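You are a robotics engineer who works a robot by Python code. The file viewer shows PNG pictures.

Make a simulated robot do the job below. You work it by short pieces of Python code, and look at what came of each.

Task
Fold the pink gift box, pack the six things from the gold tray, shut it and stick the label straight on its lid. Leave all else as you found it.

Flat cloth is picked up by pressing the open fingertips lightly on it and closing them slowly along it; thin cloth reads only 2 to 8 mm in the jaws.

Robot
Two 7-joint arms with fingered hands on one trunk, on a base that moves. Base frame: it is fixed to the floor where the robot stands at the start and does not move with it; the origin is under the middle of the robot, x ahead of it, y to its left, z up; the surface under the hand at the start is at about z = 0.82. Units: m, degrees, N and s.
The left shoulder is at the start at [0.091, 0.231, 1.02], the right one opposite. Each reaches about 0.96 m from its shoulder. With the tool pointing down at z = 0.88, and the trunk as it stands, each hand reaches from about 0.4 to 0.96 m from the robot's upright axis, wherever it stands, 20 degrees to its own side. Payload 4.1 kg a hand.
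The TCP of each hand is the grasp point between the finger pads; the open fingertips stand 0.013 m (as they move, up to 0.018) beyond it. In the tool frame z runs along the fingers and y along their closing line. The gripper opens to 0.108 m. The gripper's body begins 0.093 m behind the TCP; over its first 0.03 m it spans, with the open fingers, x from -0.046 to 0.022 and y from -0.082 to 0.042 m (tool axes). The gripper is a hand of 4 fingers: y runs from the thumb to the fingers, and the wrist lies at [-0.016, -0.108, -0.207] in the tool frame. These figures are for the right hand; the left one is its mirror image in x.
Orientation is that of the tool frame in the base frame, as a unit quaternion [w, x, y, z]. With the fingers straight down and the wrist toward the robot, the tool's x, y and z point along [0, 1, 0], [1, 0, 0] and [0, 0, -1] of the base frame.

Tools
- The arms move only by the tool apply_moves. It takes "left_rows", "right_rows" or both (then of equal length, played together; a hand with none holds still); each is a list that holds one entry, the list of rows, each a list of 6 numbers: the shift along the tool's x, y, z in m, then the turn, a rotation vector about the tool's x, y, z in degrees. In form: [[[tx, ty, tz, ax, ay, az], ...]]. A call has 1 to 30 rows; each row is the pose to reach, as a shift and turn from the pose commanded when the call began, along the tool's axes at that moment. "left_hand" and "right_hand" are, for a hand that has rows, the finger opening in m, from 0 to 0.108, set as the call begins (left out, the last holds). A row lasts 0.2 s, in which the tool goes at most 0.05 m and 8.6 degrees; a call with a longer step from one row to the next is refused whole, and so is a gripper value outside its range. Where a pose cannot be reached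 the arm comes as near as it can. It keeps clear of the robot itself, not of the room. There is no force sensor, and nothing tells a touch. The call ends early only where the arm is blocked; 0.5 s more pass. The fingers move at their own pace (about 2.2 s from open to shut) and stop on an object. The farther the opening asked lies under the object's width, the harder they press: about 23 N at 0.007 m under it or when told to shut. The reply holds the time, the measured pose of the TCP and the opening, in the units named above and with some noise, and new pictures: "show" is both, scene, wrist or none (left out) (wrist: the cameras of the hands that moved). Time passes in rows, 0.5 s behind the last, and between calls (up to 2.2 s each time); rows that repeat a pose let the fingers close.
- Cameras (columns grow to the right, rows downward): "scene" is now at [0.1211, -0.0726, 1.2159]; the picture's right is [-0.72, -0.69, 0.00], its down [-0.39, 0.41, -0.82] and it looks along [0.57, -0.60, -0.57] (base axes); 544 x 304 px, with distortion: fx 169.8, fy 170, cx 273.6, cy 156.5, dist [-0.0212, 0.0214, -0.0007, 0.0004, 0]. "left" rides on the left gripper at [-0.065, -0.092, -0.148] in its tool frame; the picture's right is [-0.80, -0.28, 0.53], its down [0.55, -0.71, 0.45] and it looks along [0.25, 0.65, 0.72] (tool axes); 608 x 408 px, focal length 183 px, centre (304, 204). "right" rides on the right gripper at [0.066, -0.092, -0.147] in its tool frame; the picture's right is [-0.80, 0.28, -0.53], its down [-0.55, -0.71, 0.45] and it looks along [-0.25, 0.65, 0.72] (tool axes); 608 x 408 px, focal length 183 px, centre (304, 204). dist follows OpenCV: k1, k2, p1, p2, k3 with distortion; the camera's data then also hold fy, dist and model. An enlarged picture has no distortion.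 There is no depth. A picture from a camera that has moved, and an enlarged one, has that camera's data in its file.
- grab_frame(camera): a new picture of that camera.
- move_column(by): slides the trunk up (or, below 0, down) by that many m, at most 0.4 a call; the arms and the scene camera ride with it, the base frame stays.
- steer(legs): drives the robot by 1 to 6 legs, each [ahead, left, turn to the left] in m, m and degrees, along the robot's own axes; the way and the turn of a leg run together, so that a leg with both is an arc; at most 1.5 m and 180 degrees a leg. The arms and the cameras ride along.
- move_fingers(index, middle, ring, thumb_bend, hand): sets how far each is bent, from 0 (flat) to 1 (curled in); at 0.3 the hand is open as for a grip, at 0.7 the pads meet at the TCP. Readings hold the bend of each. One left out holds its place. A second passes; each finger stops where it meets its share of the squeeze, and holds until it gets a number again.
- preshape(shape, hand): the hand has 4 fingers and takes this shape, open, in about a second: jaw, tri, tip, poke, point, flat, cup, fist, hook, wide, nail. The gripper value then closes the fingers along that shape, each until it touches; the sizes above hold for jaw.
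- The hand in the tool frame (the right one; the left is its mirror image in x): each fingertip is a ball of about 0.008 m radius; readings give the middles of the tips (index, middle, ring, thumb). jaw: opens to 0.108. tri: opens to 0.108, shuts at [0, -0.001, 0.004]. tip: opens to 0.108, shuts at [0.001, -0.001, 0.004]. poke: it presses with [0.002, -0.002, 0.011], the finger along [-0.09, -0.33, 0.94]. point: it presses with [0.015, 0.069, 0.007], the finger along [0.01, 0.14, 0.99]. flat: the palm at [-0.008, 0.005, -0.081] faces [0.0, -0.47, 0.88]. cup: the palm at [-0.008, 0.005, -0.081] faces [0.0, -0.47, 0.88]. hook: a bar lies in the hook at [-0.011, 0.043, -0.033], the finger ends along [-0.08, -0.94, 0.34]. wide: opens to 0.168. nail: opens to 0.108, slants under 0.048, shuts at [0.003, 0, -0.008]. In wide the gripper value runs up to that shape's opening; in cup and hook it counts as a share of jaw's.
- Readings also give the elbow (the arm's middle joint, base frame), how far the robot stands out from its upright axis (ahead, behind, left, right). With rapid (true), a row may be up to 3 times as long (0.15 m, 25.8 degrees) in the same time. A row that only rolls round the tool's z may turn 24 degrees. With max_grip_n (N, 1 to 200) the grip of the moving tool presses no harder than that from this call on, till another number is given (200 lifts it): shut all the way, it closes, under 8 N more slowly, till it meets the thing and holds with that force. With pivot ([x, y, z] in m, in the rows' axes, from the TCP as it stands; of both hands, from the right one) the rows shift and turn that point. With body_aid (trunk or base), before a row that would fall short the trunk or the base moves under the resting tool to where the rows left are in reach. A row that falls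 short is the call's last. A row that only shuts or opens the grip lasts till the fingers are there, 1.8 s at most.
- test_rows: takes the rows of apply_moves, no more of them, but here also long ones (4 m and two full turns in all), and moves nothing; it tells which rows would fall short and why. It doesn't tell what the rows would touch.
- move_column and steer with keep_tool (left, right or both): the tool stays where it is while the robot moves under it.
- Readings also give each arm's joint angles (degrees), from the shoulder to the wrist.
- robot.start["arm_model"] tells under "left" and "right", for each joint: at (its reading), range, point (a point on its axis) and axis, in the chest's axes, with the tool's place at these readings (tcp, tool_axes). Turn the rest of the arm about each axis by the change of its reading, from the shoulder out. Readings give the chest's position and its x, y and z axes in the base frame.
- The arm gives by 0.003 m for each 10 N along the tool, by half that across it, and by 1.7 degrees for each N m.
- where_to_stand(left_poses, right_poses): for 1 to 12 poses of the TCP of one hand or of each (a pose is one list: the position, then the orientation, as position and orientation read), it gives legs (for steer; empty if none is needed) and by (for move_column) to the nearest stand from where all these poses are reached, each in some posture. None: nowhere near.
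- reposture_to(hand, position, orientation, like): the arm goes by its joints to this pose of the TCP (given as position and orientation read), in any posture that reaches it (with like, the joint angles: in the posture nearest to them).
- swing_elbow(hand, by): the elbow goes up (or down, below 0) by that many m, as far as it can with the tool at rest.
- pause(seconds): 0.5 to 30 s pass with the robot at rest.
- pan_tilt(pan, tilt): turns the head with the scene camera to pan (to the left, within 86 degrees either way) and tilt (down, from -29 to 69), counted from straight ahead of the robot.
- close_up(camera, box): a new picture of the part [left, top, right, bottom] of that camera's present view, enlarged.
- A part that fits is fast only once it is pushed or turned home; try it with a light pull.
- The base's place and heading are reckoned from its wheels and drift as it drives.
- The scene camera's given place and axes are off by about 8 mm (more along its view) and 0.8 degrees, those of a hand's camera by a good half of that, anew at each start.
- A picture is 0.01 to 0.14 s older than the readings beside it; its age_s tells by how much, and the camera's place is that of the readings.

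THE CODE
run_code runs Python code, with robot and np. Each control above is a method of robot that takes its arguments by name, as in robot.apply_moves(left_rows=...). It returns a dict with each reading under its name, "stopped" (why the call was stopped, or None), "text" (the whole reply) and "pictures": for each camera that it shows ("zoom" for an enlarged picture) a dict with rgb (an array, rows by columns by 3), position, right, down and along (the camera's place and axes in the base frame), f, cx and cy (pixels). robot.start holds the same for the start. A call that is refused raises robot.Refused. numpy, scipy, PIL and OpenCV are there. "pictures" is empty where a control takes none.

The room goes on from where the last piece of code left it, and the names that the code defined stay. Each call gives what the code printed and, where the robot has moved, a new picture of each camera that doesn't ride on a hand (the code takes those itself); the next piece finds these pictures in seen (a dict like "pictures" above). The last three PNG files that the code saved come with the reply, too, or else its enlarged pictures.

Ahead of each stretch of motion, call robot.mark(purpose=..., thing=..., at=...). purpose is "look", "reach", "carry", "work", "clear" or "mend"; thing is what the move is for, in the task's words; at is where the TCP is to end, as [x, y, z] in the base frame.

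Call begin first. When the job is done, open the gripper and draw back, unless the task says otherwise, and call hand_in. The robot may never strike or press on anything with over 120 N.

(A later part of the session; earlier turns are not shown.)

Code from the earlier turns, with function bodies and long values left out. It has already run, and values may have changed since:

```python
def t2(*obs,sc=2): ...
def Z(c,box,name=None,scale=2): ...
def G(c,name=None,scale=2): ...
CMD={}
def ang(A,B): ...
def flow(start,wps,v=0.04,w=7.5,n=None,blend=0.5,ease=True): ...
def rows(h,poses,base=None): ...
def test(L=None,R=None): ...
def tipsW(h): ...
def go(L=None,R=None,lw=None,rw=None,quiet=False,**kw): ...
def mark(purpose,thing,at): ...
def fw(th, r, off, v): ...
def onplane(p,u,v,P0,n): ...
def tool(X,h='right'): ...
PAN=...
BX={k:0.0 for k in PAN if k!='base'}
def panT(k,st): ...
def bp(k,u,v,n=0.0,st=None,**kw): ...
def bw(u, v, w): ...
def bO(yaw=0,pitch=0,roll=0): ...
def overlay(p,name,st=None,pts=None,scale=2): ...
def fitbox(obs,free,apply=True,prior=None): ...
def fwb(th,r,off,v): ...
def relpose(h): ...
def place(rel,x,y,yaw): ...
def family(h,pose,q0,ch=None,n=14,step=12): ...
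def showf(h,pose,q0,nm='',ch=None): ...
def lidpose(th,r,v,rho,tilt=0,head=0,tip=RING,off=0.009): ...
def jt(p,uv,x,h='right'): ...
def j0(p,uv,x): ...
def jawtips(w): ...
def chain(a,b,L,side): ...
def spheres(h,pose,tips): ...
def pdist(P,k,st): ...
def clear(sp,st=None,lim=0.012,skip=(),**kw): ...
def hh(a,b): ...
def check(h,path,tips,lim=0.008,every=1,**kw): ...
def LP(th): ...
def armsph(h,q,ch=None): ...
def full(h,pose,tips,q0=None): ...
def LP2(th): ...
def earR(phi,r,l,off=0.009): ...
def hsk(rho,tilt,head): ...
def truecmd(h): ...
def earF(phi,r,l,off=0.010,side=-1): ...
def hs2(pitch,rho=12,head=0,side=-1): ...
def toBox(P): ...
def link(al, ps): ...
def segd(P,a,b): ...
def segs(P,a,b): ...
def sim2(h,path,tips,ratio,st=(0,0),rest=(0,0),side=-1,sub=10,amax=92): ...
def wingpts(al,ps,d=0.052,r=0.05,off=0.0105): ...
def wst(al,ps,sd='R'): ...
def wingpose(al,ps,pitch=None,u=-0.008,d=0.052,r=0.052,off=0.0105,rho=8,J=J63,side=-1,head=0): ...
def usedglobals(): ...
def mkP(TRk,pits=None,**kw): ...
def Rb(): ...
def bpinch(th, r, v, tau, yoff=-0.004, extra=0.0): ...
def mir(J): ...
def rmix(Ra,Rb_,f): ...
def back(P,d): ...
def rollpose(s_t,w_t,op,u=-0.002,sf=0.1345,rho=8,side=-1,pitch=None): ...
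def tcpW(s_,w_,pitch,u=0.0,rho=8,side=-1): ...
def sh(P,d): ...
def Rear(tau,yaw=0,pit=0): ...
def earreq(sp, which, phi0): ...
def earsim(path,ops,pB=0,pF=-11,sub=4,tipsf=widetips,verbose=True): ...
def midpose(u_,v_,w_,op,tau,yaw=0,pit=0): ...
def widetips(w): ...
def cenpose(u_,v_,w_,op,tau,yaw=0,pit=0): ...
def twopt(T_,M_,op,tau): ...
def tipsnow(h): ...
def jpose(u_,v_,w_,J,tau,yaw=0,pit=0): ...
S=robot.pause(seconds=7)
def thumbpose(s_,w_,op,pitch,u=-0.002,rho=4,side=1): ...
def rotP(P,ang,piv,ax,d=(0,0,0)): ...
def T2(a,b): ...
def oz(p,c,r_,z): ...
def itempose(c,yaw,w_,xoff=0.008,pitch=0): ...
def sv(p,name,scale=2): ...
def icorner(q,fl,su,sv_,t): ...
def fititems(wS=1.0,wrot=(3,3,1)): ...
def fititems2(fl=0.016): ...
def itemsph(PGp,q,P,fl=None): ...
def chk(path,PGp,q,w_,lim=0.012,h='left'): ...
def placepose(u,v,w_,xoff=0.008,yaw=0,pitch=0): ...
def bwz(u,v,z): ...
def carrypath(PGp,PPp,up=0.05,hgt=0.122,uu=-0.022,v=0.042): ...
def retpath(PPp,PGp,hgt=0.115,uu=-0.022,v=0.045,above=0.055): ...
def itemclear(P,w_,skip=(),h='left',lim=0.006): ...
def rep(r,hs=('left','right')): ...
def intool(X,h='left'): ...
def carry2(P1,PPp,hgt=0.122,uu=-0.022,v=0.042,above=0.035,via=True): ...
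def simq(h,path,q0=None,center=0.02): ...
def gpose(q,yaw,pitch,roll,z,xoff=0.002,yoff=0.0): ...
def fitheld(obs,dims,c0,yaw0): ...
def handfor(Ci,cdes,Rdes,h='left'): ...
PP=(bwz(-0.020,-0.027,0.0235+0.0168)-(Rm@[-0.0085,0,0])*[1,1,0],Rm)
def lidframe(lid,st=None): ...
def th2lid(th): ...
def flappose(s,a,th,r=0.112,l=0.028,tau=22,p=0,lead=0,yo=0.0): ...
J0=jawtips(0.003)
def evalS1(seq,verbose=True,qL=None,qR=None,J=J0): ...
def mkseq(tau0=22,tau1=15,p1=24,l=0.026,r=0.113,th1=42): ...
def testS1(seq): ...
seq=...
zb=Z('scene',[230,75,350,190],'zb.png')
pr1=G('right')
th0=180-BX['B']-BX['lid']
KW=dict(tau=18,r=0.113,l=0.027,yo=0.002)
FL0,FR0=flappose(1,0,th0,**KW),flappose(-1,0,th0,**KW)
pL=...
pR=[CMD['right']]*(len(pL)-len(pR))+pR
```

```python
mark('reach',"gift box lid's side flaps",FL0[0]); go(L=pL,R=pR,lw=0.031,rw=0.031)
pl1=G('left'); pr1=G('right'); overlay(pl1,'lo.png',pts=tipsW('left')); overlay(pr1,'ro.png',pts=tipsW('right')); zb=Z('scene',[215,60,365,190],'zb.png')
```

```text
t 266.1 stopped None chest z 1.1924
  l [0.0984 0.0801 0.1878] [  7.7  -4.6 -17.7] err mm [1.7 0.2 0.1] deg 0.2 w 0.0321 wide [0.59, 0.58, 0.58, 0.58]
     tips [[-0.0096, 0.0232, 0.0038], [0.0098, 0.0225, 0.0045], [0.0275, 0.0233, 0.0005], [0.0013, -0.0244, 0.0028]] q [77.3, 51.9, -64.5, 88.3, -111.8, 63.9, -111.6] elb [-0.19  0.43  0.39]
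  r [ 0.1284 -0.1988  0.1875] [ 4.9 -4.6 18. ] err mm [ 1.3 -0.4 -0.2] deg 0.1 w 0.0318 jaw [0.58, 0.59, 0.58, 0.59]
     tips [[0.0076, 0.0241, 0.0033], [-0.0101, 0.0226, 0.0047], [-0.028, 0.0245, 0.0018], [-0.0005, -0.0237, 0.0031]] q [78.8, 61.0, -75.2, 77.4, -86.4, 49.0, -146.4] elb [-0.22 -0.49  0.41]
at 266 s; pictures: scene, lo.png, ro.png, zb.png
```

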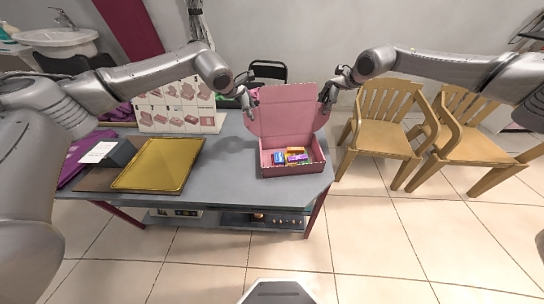

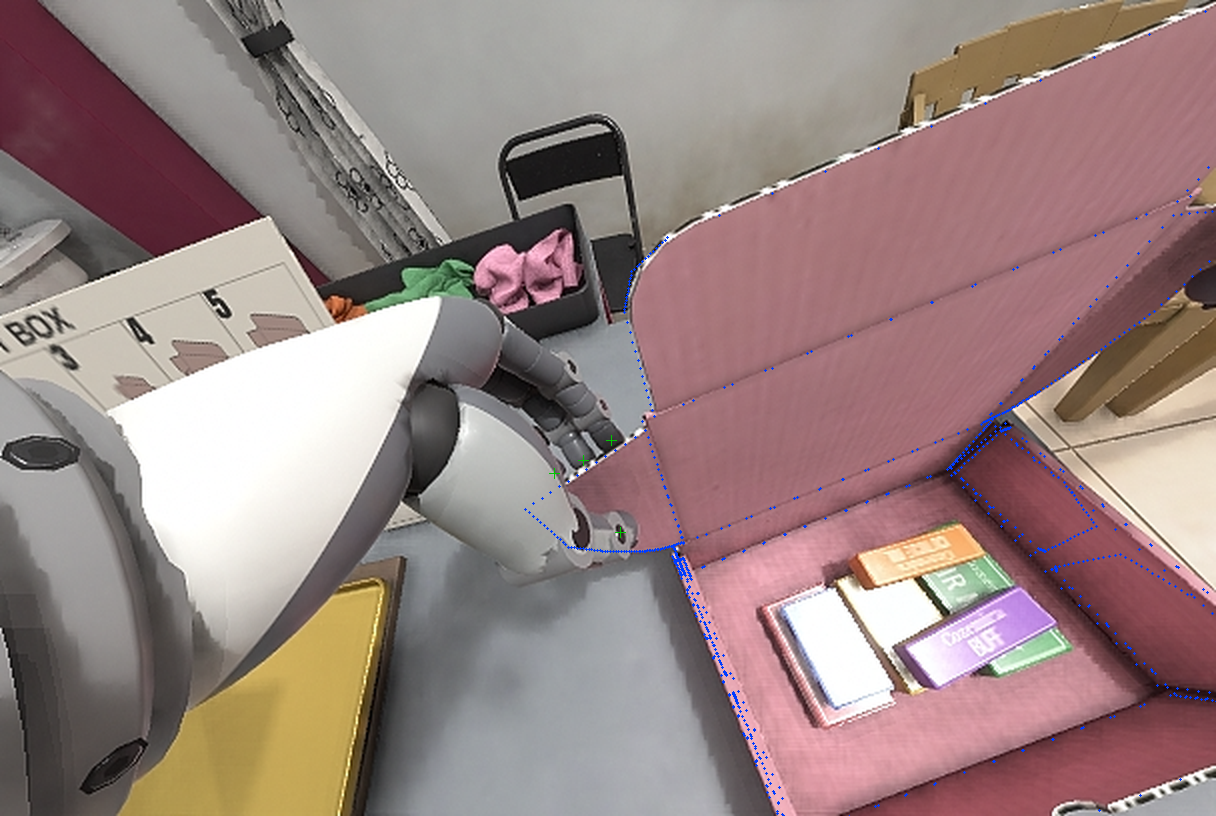

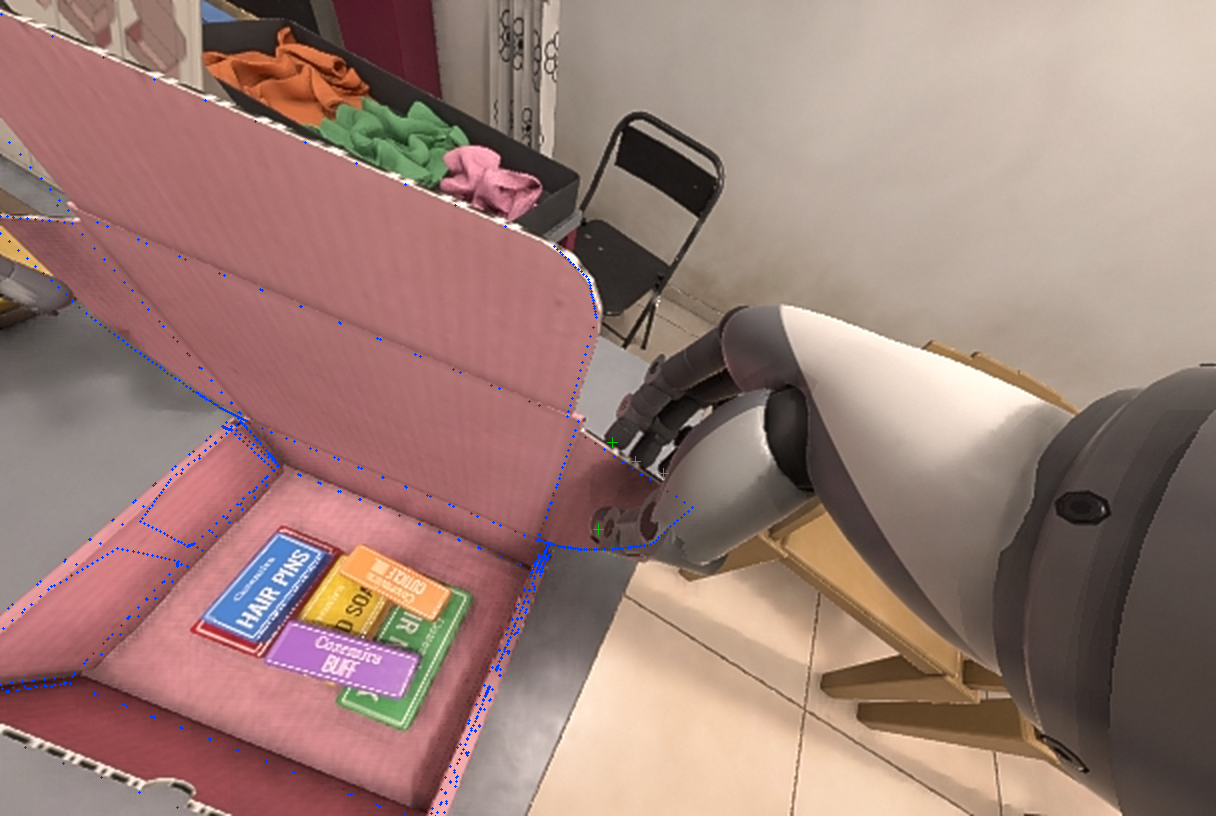

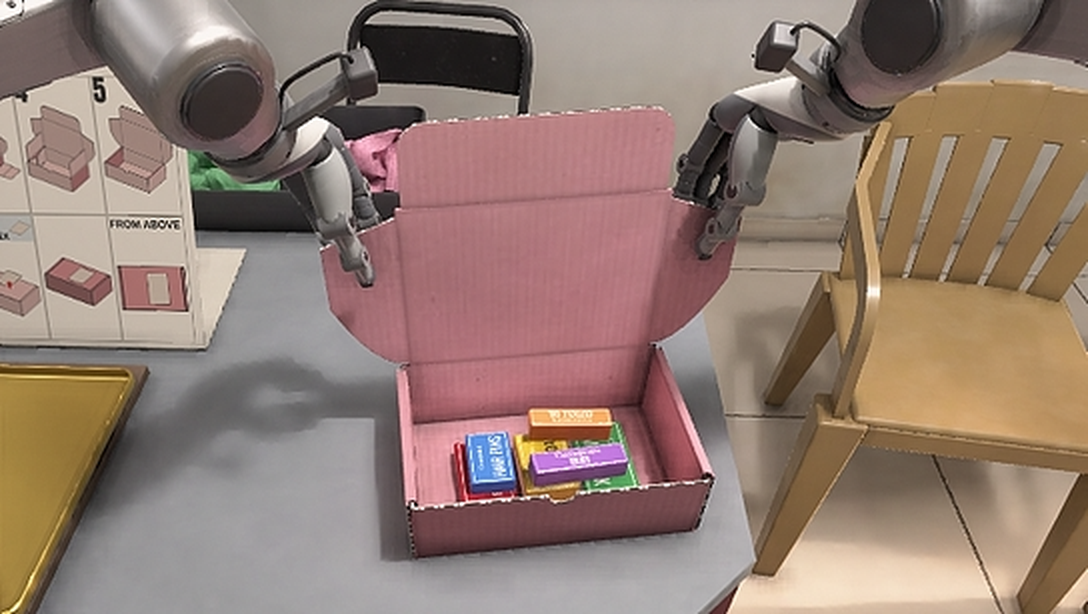

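```python
go(L=[FL0],R=[FR0],lw=0.0,rw=0.0,max_grip_n=200)
def flapread(h,th):
    s=1 if h=='left' else -1; o,er,ev,nn=lidframe(th2lid(th)); T=tipsW(h)-o-s*0.113*ev
    return np.round(np.c_[T@er,s*(T@ev),T@nn],4)
print(flapread('left',th0)); print(flapread('right',th0))
```

```text
t 268.4 stopped None chest z 1.1923
  l [0.0989 0.0789 0.1886] [  7.7  -4.6 -17.7] err mm [ 2.2 -1.1  0.9] deg 0.2 w 0.0 wide [0.7, 0.71, 0.71, 0.68]
     tips [[-0.008, 0.004, 0.0037], [0.0104, 0.0038, 0.0032], [0.0266, 0.0026, 0.0005], [-0.0012, -0.0096, 0.0025]] q [77.3, 51.9, -64.5, 88.4, -111.9, 63.9, -111.4] elb [-0.19  0.43  0.39]
  r [ 0.1283 -0.1985  0.1871] [ 4.9 -4.6 18.2] err mm [ 1.2 -0.1 -0.6] deg 0.2 w 0.0007 jaw [0.71, 0.71, 0.71, 0.68]
     tips [[0.0068, 0.0043, 0.0025], [-0.0104, 0.004, 0.0045], [-0.0273, 0.0025, -0.0004], [0.0013, -0.009, 0.0029]] q [78.7, 61.0, -75.2, 77.4, -86.4, 48.9, -146.5] elb [-0.22 -0.5   0.41]
[[ 0.113   0.017  -0.008 ]
 [ 0.1078  0.0346 -0.0078]
 [ 0.1054  0.0509 -0.0066]
 [ 0.112   0.0238  0.0056]]
[[ 0.1122  0.02   -0.0075]
 [ 0.105   0.0357 -0.0073]
 [ 0.1043  0.0533 -0.0058]
 [ 0.1101  0.0251  0.0058]]
at 268 s; pictures: scene
```

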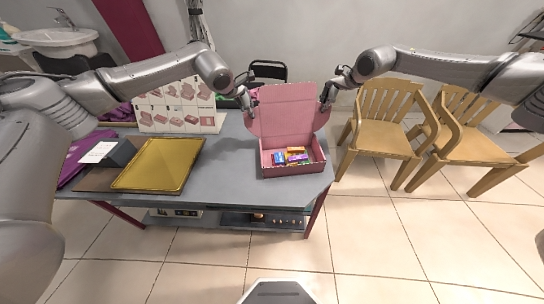

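```python
def keypath(keys,s,maxdeg=7.0,maxm=0.03,ease=True):
    ks=list(keys[0]); A_=np.array([[k[n] for n in ks] for k in keys],float)
    T_=np.linspace(0,len(keys)-1,40*(len(keys)-1)+1)
    from scipy.interpolate import PchipInterpolator
    V_=PchipInterpolator(np.arange(len(keys)),A_)(T_)
    f=lambda v,s_: flappose(s_,**dict(zip(ks,v)))
    Ps=[f(v,1) for v in V_]
    c=np.r_[0,np.cumsum([max(np.linalg.norm(b[0]-a[0])/maxm,ang(a[1],b[1])/maxdeg)+1e-9 for a,b in zip(Ps,Ps[1:])])]
    N=int(np.ceil(c[-1]+1)); wt=np.ones(N); wt[0]=.55; wt[-1]=.5
    tt=np.interp(np.cumsum(wt)/wt.sum()*c[-1],c,T_); V2=PchipInterpolator(np.arange(len(keys)),A_)(tt)
    return [f(v,1) for v in V2],[f(v,-1) for v in V2]
def KF(a,th,tau=18,p=0,lead=0,r=0.1115,l=0.027,yo=0.003): return dict(a=a,th=th,tau=tau,p=p,lead=lead,r=r,l=l,yo=yo)
keys=[KF(0,th0,r=0.113,yo=0.002),KF(20,93.5,lead=7),KF(45,91.5,lead=9,p=3),KF(65,88,lead=8,p=10),KF(80,85,lead=6,p=16),KF(93,81,lead=4,p=20)]
pL,pR=keypath(keys,1); print(len(pL)); t=test(L=pL,R=pR)
if 'short' not in t['text']:
    mark('work',"gift box lid's side flaps",pL[-1][0]); go(L=pL,R=pR)
    print(flapread('left',81)); print(flapread('right',81))
    st=dict(BX); st.update(lid=th2lid(81),dL=93,dR=93)
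    pl1=G('left'); pr1=G('right'); overlay(pl1,'lo.png',st=st); overlay(pr1,'ro.png',st=st); zb=Z('scene',[215,60,365,190],'zb.png')
```

```text
15
every row is in reach
left fingertips at the last pose, as now bent (base frame): [[0.61, -0.538, 1.0], [0.594, -0.54, 0.992], [0.577, -0.54, 0.988], [0.602, -0.551, 1.002]]
right fingertips at the last pose, as now bent (base frame): [[0.597, -0.776, 1.0], [0.581, -0.772, 0.991], [0.565, -0.77, 0.988], [0.592, -0.762, 1.001]]
t 272.1 stopped None chest z 1.1906
  l [0.0448 0.049  0.1802] [103.3 -20.3 -26.9] err mm [-0.2  0.3 -0.9] deg 0.9 w 0.0 wide [0.71, 0.71, 0.71, 0.67]
     tips [[-0.0083, 0.0021, 0.0047], [0.0104, 0.0038, 0.0032], [0.0263, 0.0045, 0.0001], [-0.0015, -0.0119, 0.0037]] q [89.4, 36.6, -75.8, 91.2, -113.0, 102.4, -3.0] elb [-0.15  0.31  0.42]
  r [ 0.0718 -0.1807  0.1818] [-90.6 -20.1  27.2] err mm [ 1.9 -1.5  0.7] deg 1.0 w 0.0009 jaw [0.72, 0.71, 0.71, 0.68]
     tips [[0.0081, 0.0032, 0.0011], [-0.0105, 0.0038, 0.0038], [-0.0267, 0.0038, -0.0008], [0.0011, -0.0114, 0.0031]] q [88.4, 54.4, -80.4, 97.7, -113.4, 87.3, -21.8] elb [-0.19 -0.44  0.45]
[[ 0.1084  0.0034  0.0181]
 [ 0.1034  0.0035  0.0363]
 [ 0.1011  0.0033  0.0523]
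 [ 0.1115 -0.0103  0.0247]]
[[ 0.1125  0.0069  0.0173]
 [ 0.1041  0.0047  0.034 ]
 [ 0.1031  0.0043  0.0508]
 [ 0.113  -0.0083  0.0232]]
at 272 s; pictures: scene, lo.png, ro.png, zb.png
```

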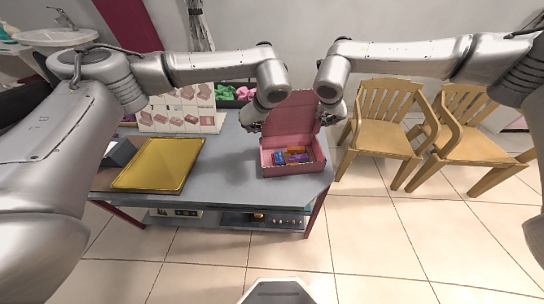

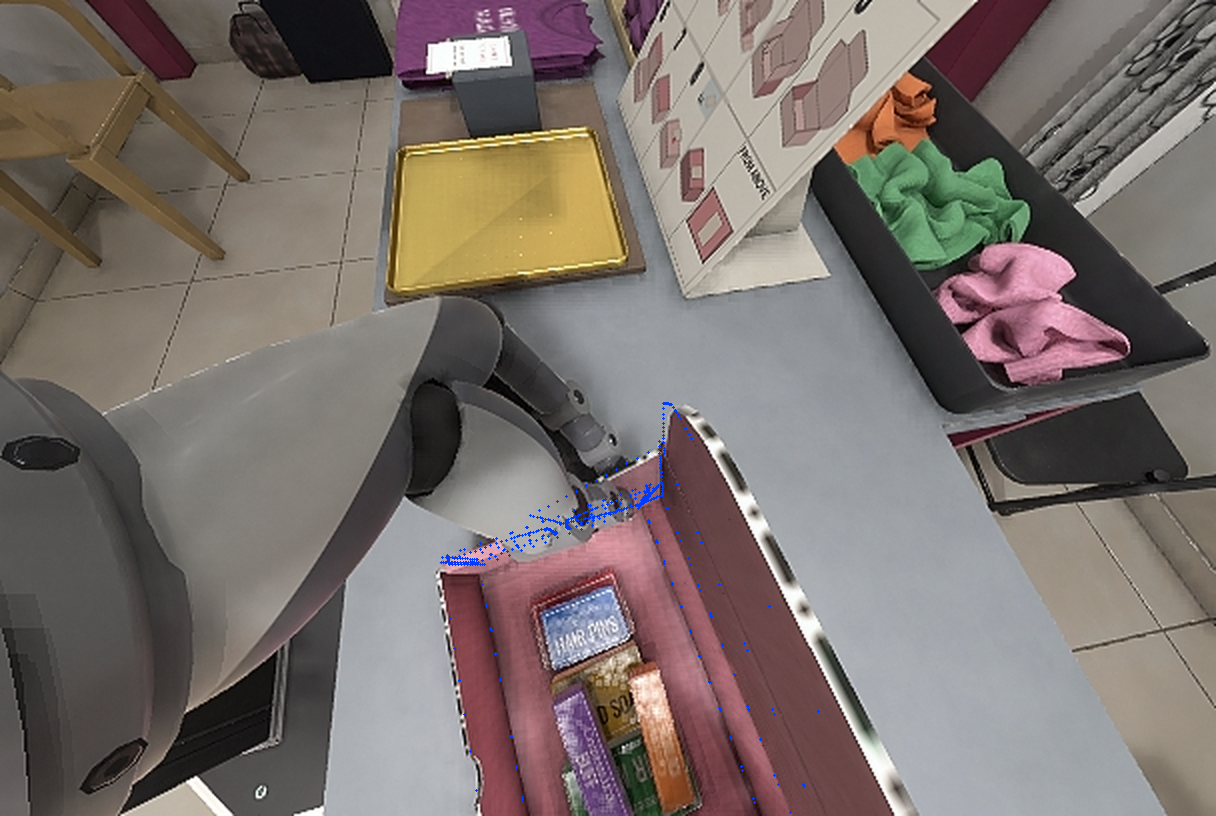

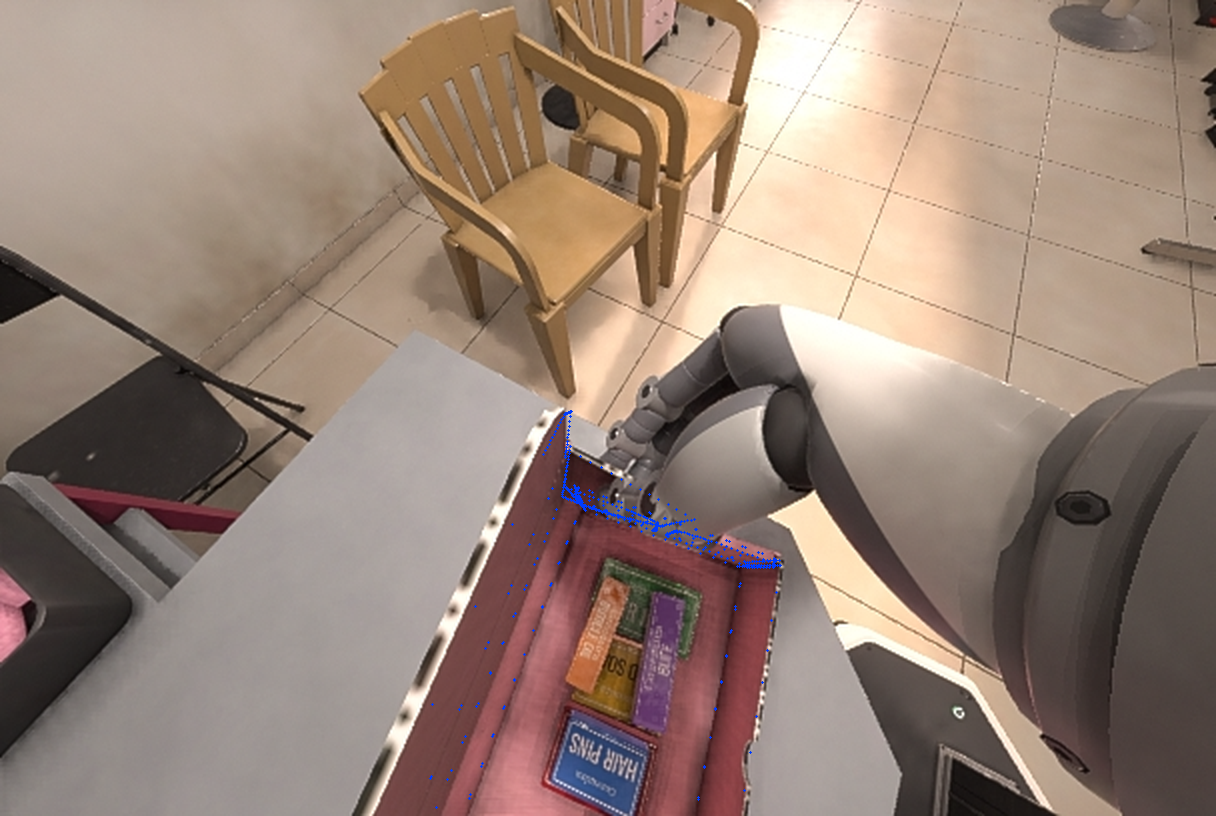

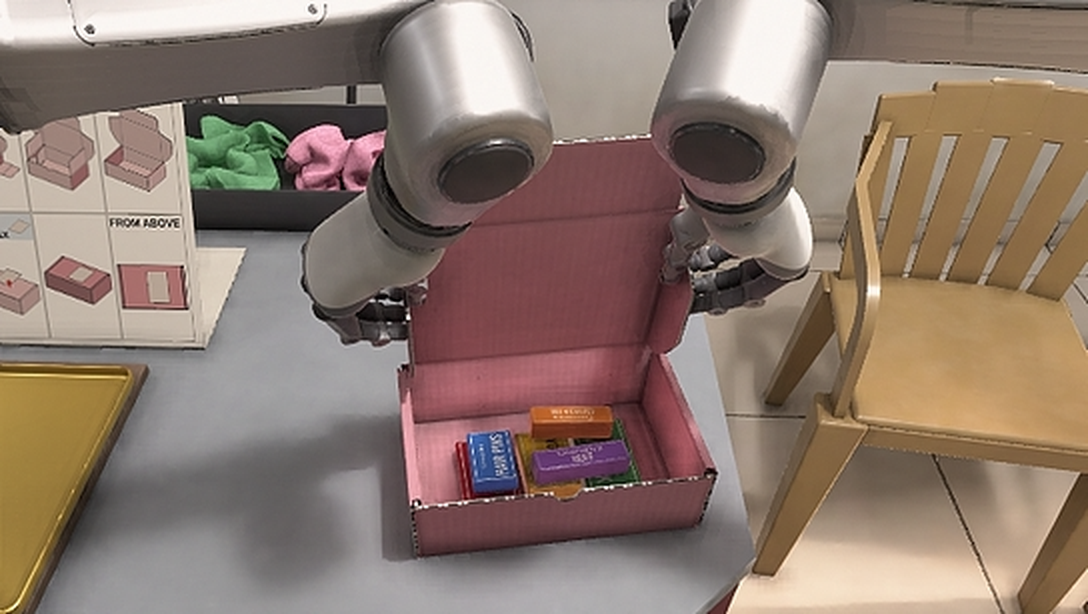

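```python
zb=Z('scene',[240,95,345,185],'zb.png'); overlay(zb,'zbo.png',st=st); zl_=Z('left',[200,190,400,330],'zl.png'); zLab=Z('left',[195,0,285,75])
```

```text
at 272 s; pictures: zb.png, zbo.png, zl.png
```

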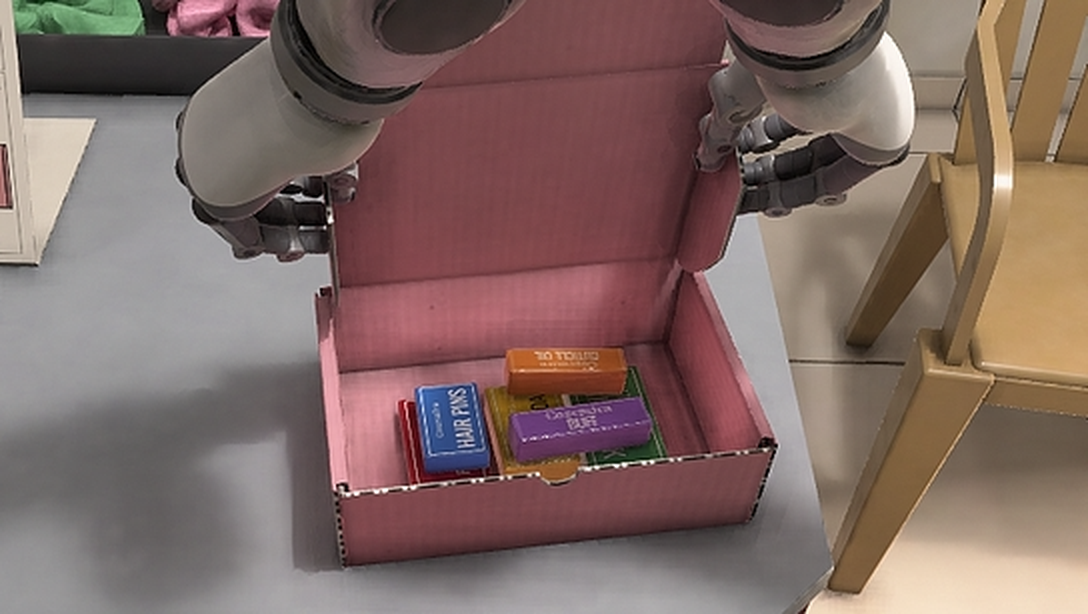

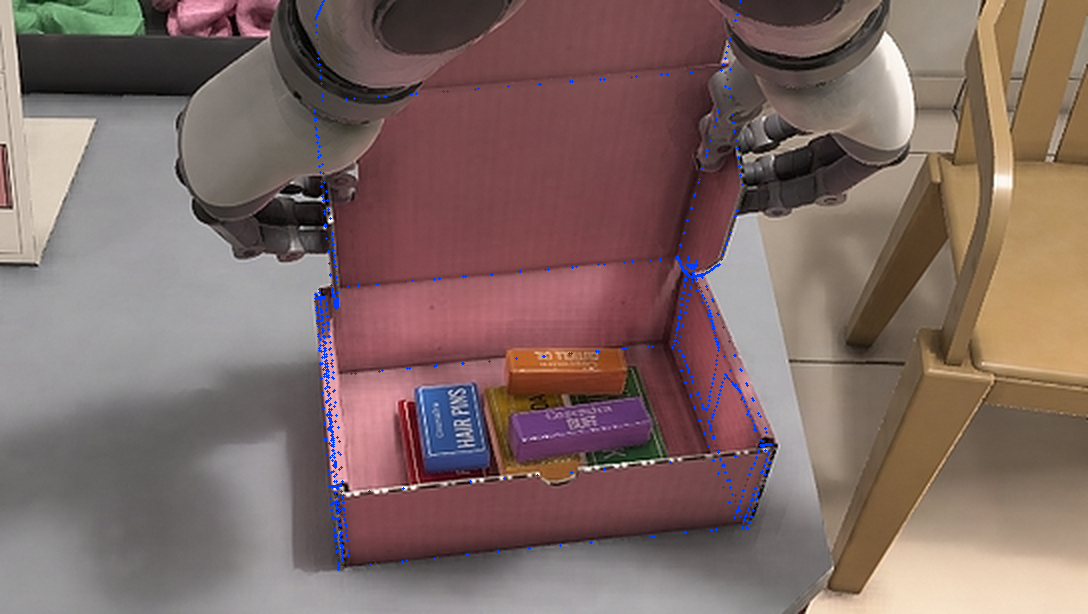

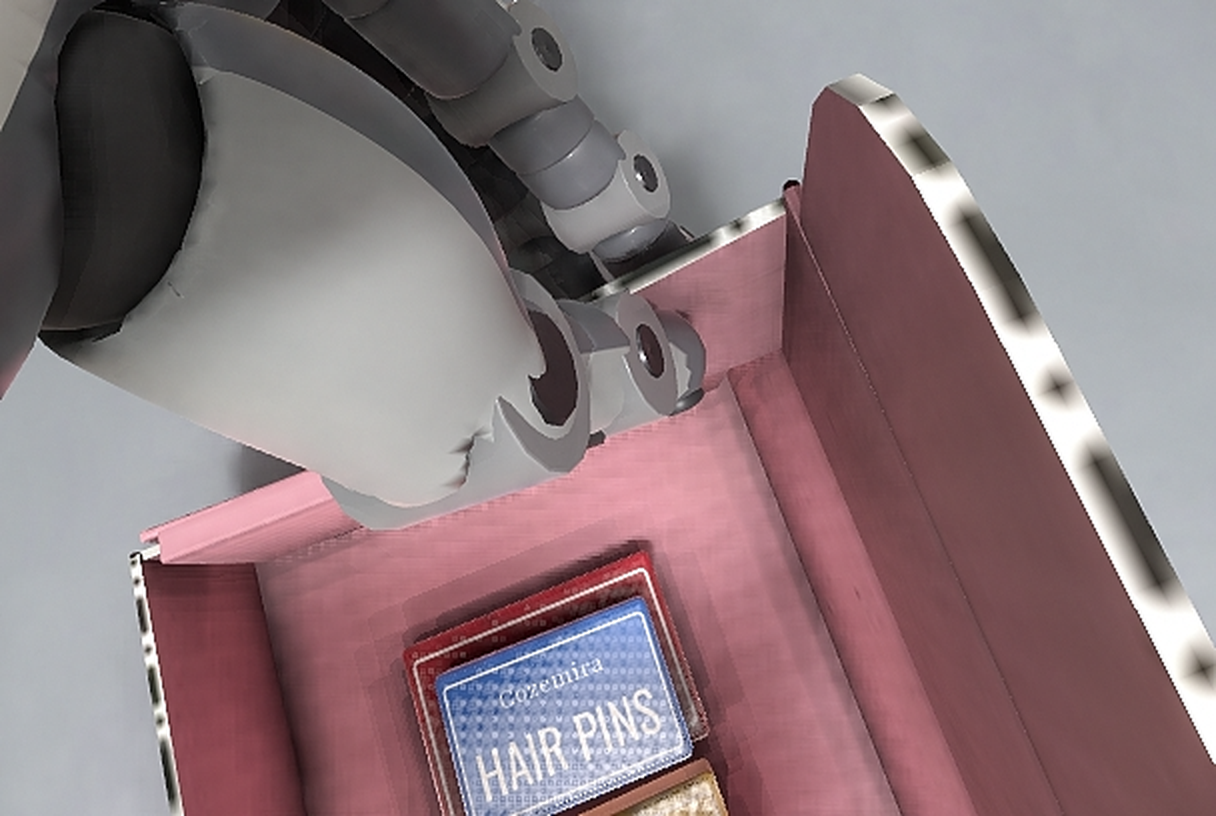

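```python
BX['y']-=0.0008; BX['x']+=0.0005
keys=[KF(93,81,lead=4,p=20),KF(94,70,lead=3,p=21,tau=16.5),KF(94,58,lead=3,p=22,tau=14),KF(93,49,lead=3,p=22,tau=12),KF(92,41,lead=2,p=22,tau=11)]
pL,pR=keypath(keys,1,maxdeg=4.5,maxm=0.012); print(len(pL)); t=test(L=pL,R=pR)
if 'short' not in t['text']:
    mark('work',"gift box lid",pL[-1][0]); go(L=pL,R=pR)
    print(flapread('left',41)); print(flapread('right',41))
    st=dict(BX); st.update(lid=th2lid(41),dL=92,dR=92)
    pl1=G('left'); pr1=G('right'); overlay(pl1,'lo.png',st=st); overlay(pr1,'ro.png',st=st); zb=Z('scene',[235,95,350,195]); overlay(zb,'zbo.png',st=st)
```

```text
9
every row is in reach
left fingertips at the last pose, as now bent (base frame): [[0.551, -0.538, 0.952], [0.543, -0.537, 0.936], [0.531, -0.535, 0.923], [0.542, -0.551, 0.95]]
right fingertips at the last pose, as now bent (base frame): [[0.538, -0.772, 0.953], [0.531, -0.771, 0.936], [0.52, -0.77, 0.923], [0.532, -0.758, 0.95]]
t 274.4 stopped None chest z 1.1892
  l [-0.0117  0.0452  0.1368] [104.6 -27.6 -60.5] err mm [0.2 3.1 8.9] deg 1.2 w 0.0004 wide [0.71, 0.7, 0.71, 0.67]
     tips [[-0.0068, 0.0017, 0.003], [0.0112, 0.0058, 0.0038], [0.0263, 0.0045, 0.0001], [-0.0003, -0.0107, 0.0031]] q [98.6, 26.7, -103.9, 113.6, -135.2, 102.7, 42.4] elb [-0.14  0.24  0.45]
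  r [ 0.0177 -0.1892  0.1379] [-91.6 -26.9  60.2] err mm [ 4.6 -2.6 10. ] deg 1.2 w 0.0021 jaw [0.71, 0.7, 0.71, 0.68]
     tips [[0.0082, 0.0044, 0.0018], [-0.0115, 0.0065, 0.0052], [-0.0268, 0.0051, -0.0014], [0.0011, -0.01, 0.0032]] q [76.6, 57.7, -86.1, 127.4, -159.4, 91.0, 12.0] elb [-0.21 -0.48  0.38]
[[ 0.115   0.0062  0.0127]
 [ 0.1091  0.0084  0.0301]
 [ 0.1099  0.0074  0.0456]
 [ 0.1179 -0.0059  0.0191]]
[[ 0.1133  0.0092  0.0083]
 [ 0.1055  0.0086  0.0269]
 [ 0.109   0.0086  0.0432]
 [ 0.1156 -0.0053  0.015 ]]
at 274 s; pictures: scene, lo.png, ro.png, zbo.png
```

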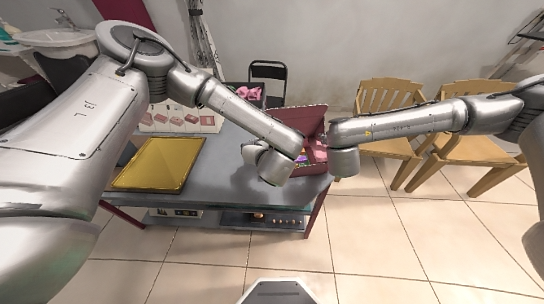

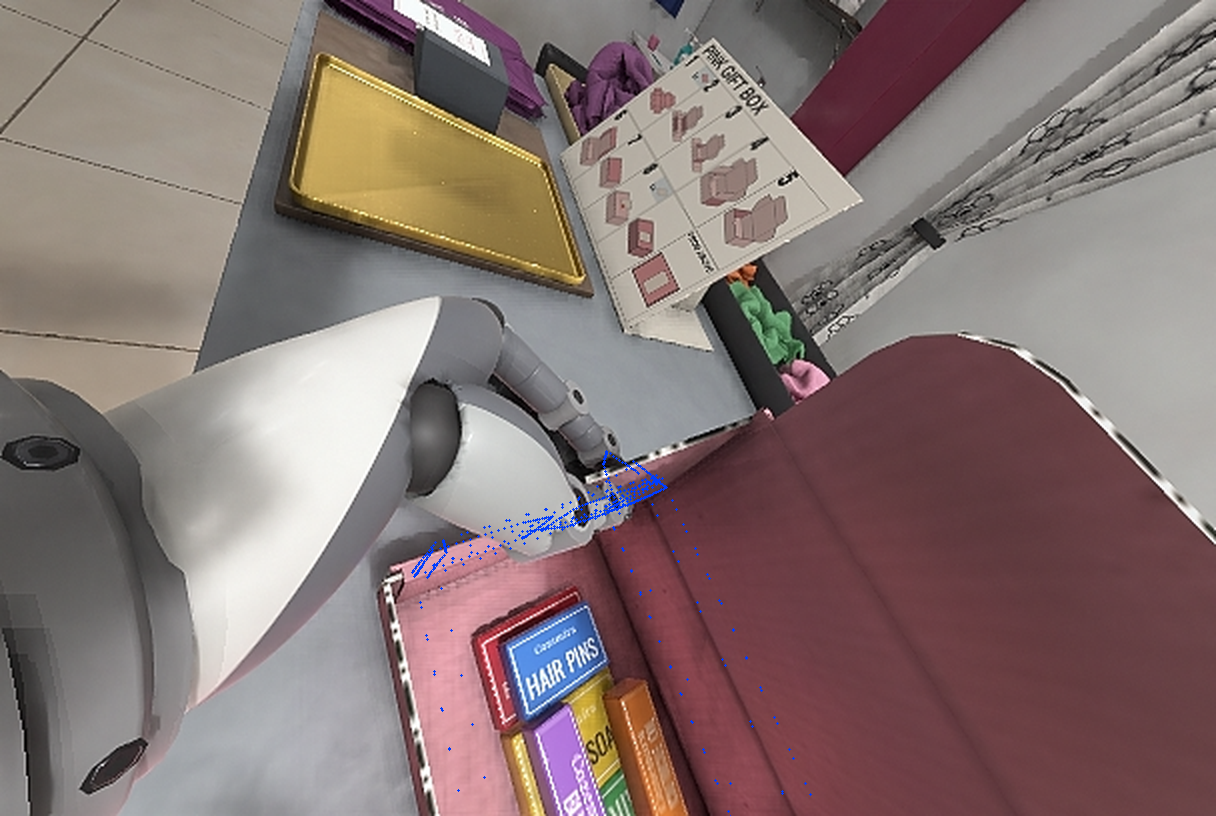

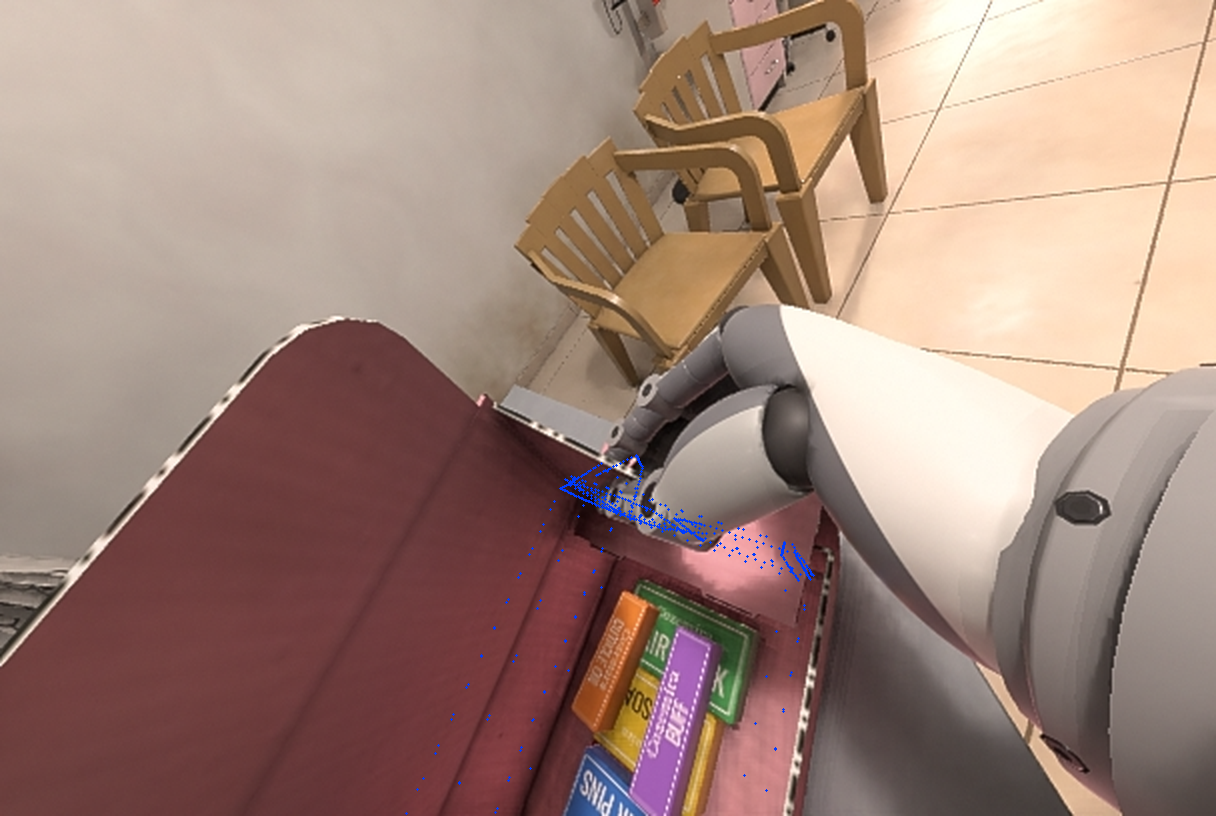

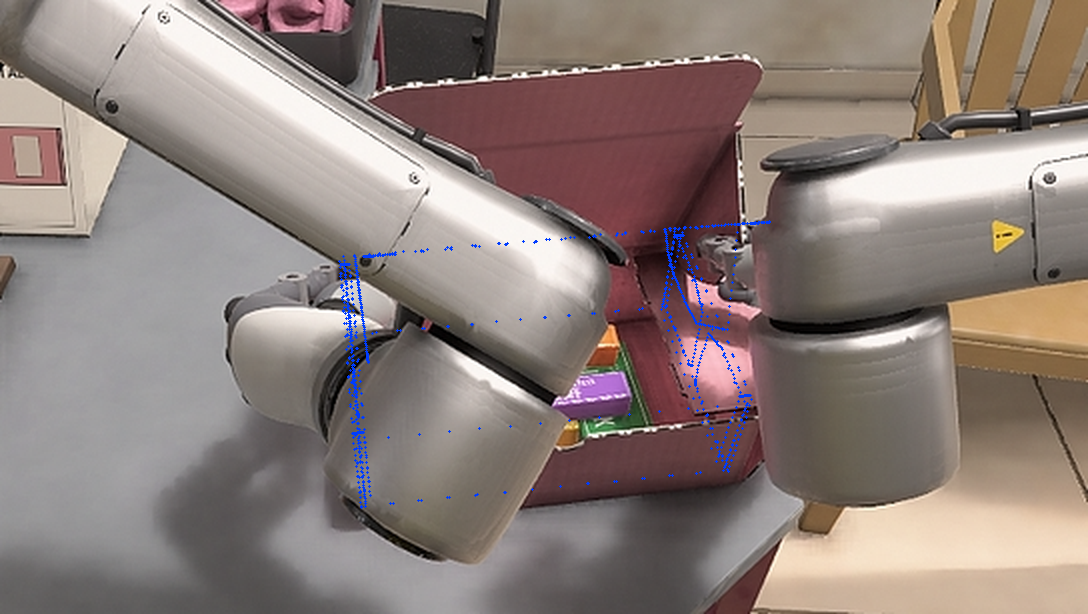

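```python
zb=Z('scene',[280,115,345,185],'zb.png'); zr_=Z('right',[230,180,440,340],'zr.png'); zl_=Z('left',[180,190,400,340],'zl.png')
```

```text
at 274 s; pictures: zb.png, zr.png, zl.png
```

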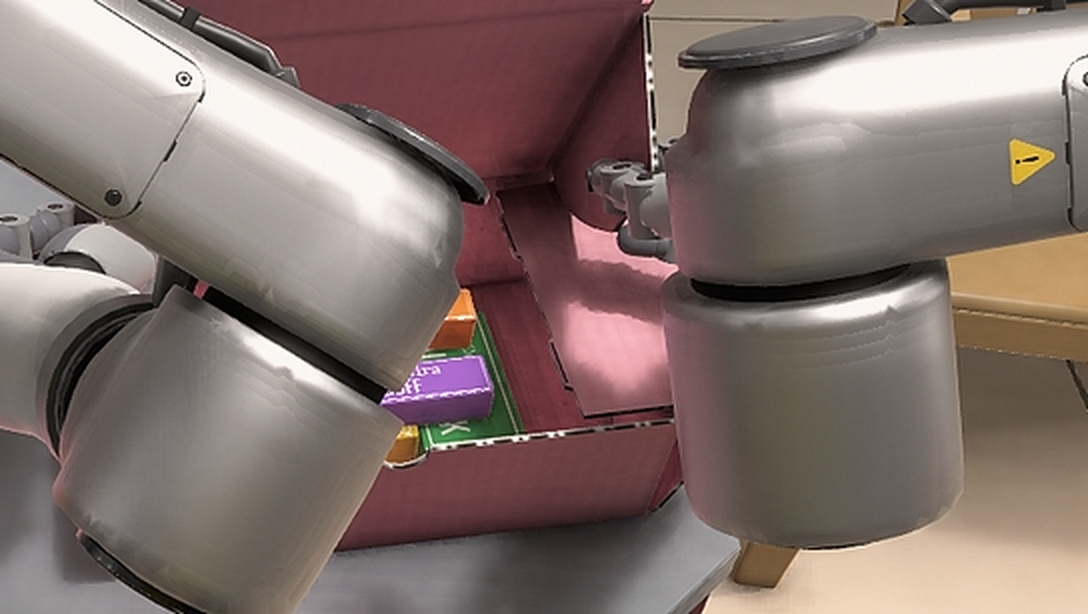

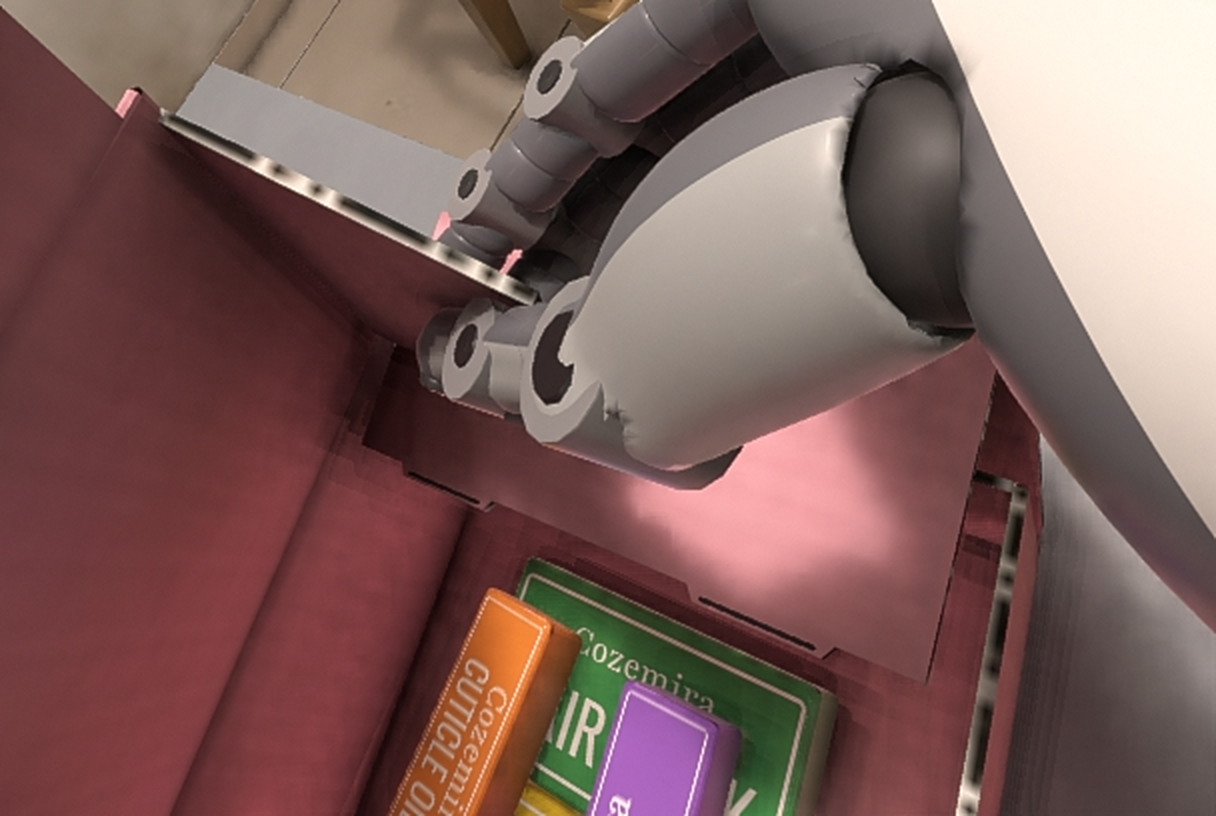

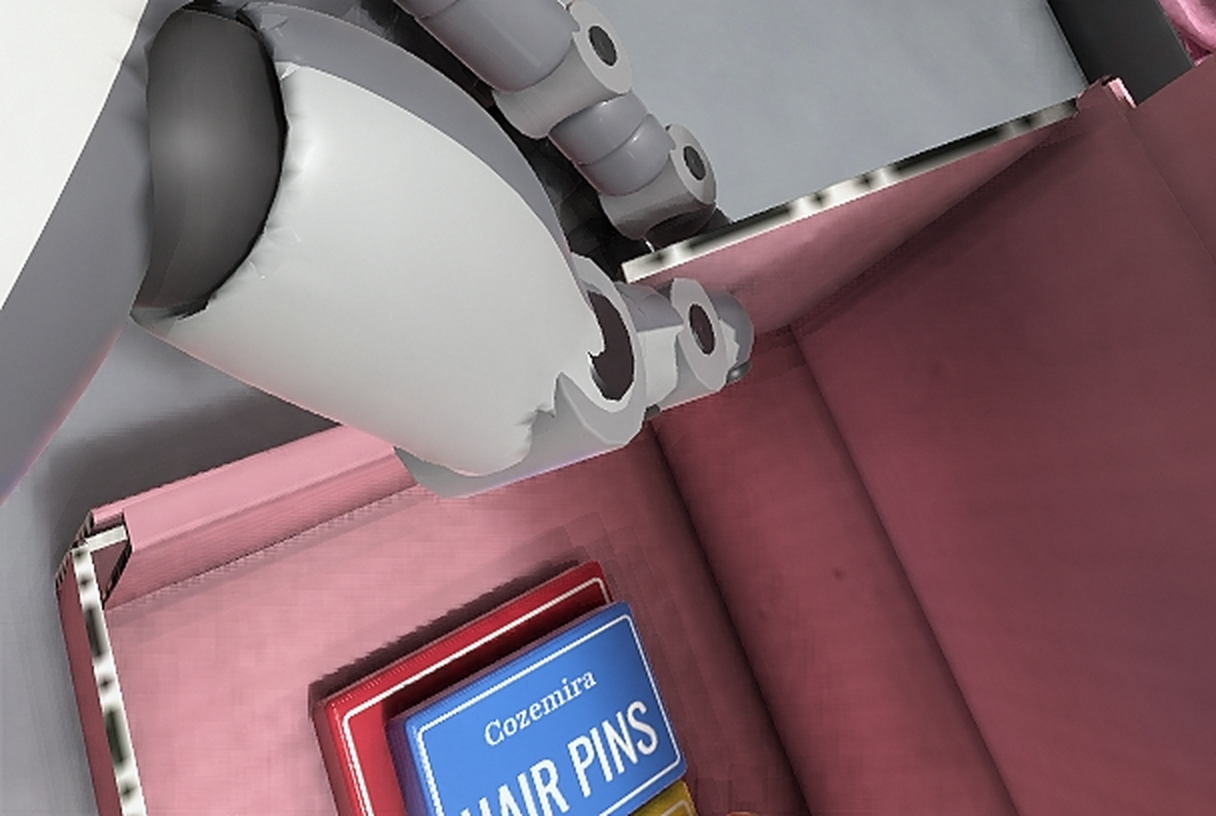

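```python
for k in ('sR','tR','iR','eBR','eFR','base'): print(k,PAN[k])
print('iR back',t2((zr_,362,443),(zb,497,190)),'front',t2((zr_,927,683),(zb,583,416)))
BX0=dict(BX)
zs3=Z('scene',[235,95,350,195],'zb.png')
obs=[(zl_,'lid',0.308,0.113,1115,80),(zl_,'dL',0.2796,0.177,624,272),(zl_,'F',-0.1525,0.121,75,550),(zl_,'lid',0.153,0.113,795,325),
     (zr_,'lid',0.308,-0.113,130,92),(zr_,'dR',0.2796,-0.177,536,298),(zr_,'F',-0.1525,-0.121,1022,490),(zr_,'iR',0.0736,-0.2755,362,443),(zr_,'iR',-0.0736,-0.2755,927,683),
     (zb,'iR',0.0736,-0.2755,497,190),(zb,'iR',-0.0736,-0.2755,583,416),(zb,'F',-0.0795,-0.121,648,514),(zs3,'lid',0.308,-0.113,740,124)]
BX.update(lid=th2lid(60),dL=90,dR=90,iR=20)
st=fitbox(obs,['x','y','yaw','lid','dL','dR','iR','sR','F','B'],apply=False)
overlay(pl1,'lo.png',st=st); overlay(pr1,'ro.png',st=st); overlay(zs3,'zbo.png',st=st)
```

```text
sR ('base', (0, -0.124), (0, -1), [(-0.0805, -0.124), (-0.0805, -0.198), (0.0805, -0.198), (0.0805, -0.124)])
tR ('sR', (0, -0.198), (0, -1), [(-0.077, -0.198), (-0.077, -0.2045), (0.077, -0.2045), (0.077, -0.198)])
iR ('tR', (0, -0.2045), (0, -1), [(-0.077, -0.2045), (-0.0736, -0.2755), (0.0736, -0.2755), (0.077, -0.2045)])
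eBR ('B', (0, -0.121), (0, -1), [(0.083, -0.121), (0.083, -0.193), (0.086, -0.196), (0.135, -0.196), (0.147, -0.171), (0.15, -0.121)])
eFR ('F', (0, -0.121), (0, -1), [(-0.083, -0.121), (-0.083, -0.193), (-0.086, -0.196), (-0.135, -0.196), (-0.147, -0.171), (-0.15, -0.121)])
base (None, None, None, [(-0.0795, -0.124), (0.0795, -0.124), (0.0795, 0.124), (-0.0795, 0.124)])
iR back (array([ 0.0833, -0.1489,  0.0738]), [0.0024, 0.0024]) front (array([-0.0626, -0.1668,  0.0758]), [0.0016, 0.0016])
{'x': np.float64(0.001), 'y': np.float64(-0.0769), 'yaw': np.float64(7.5), 'lid': np.float64(26.5), 'dL': np.float64(85.1), 'dR': np.float64(92.8), 'iR': np.float64(25.9), 'sR': np.float64(62.2), 'F': np.float64(85.5), 'B': np.float64(87.6)} res mm [0.7 0.3 1.1 1.6 1.8 1.7 1.  2.9 1.6 1.9 2.1 1.6 3.3]
at 274 s; pictures: lo.png, ro.png, zbo.png
```

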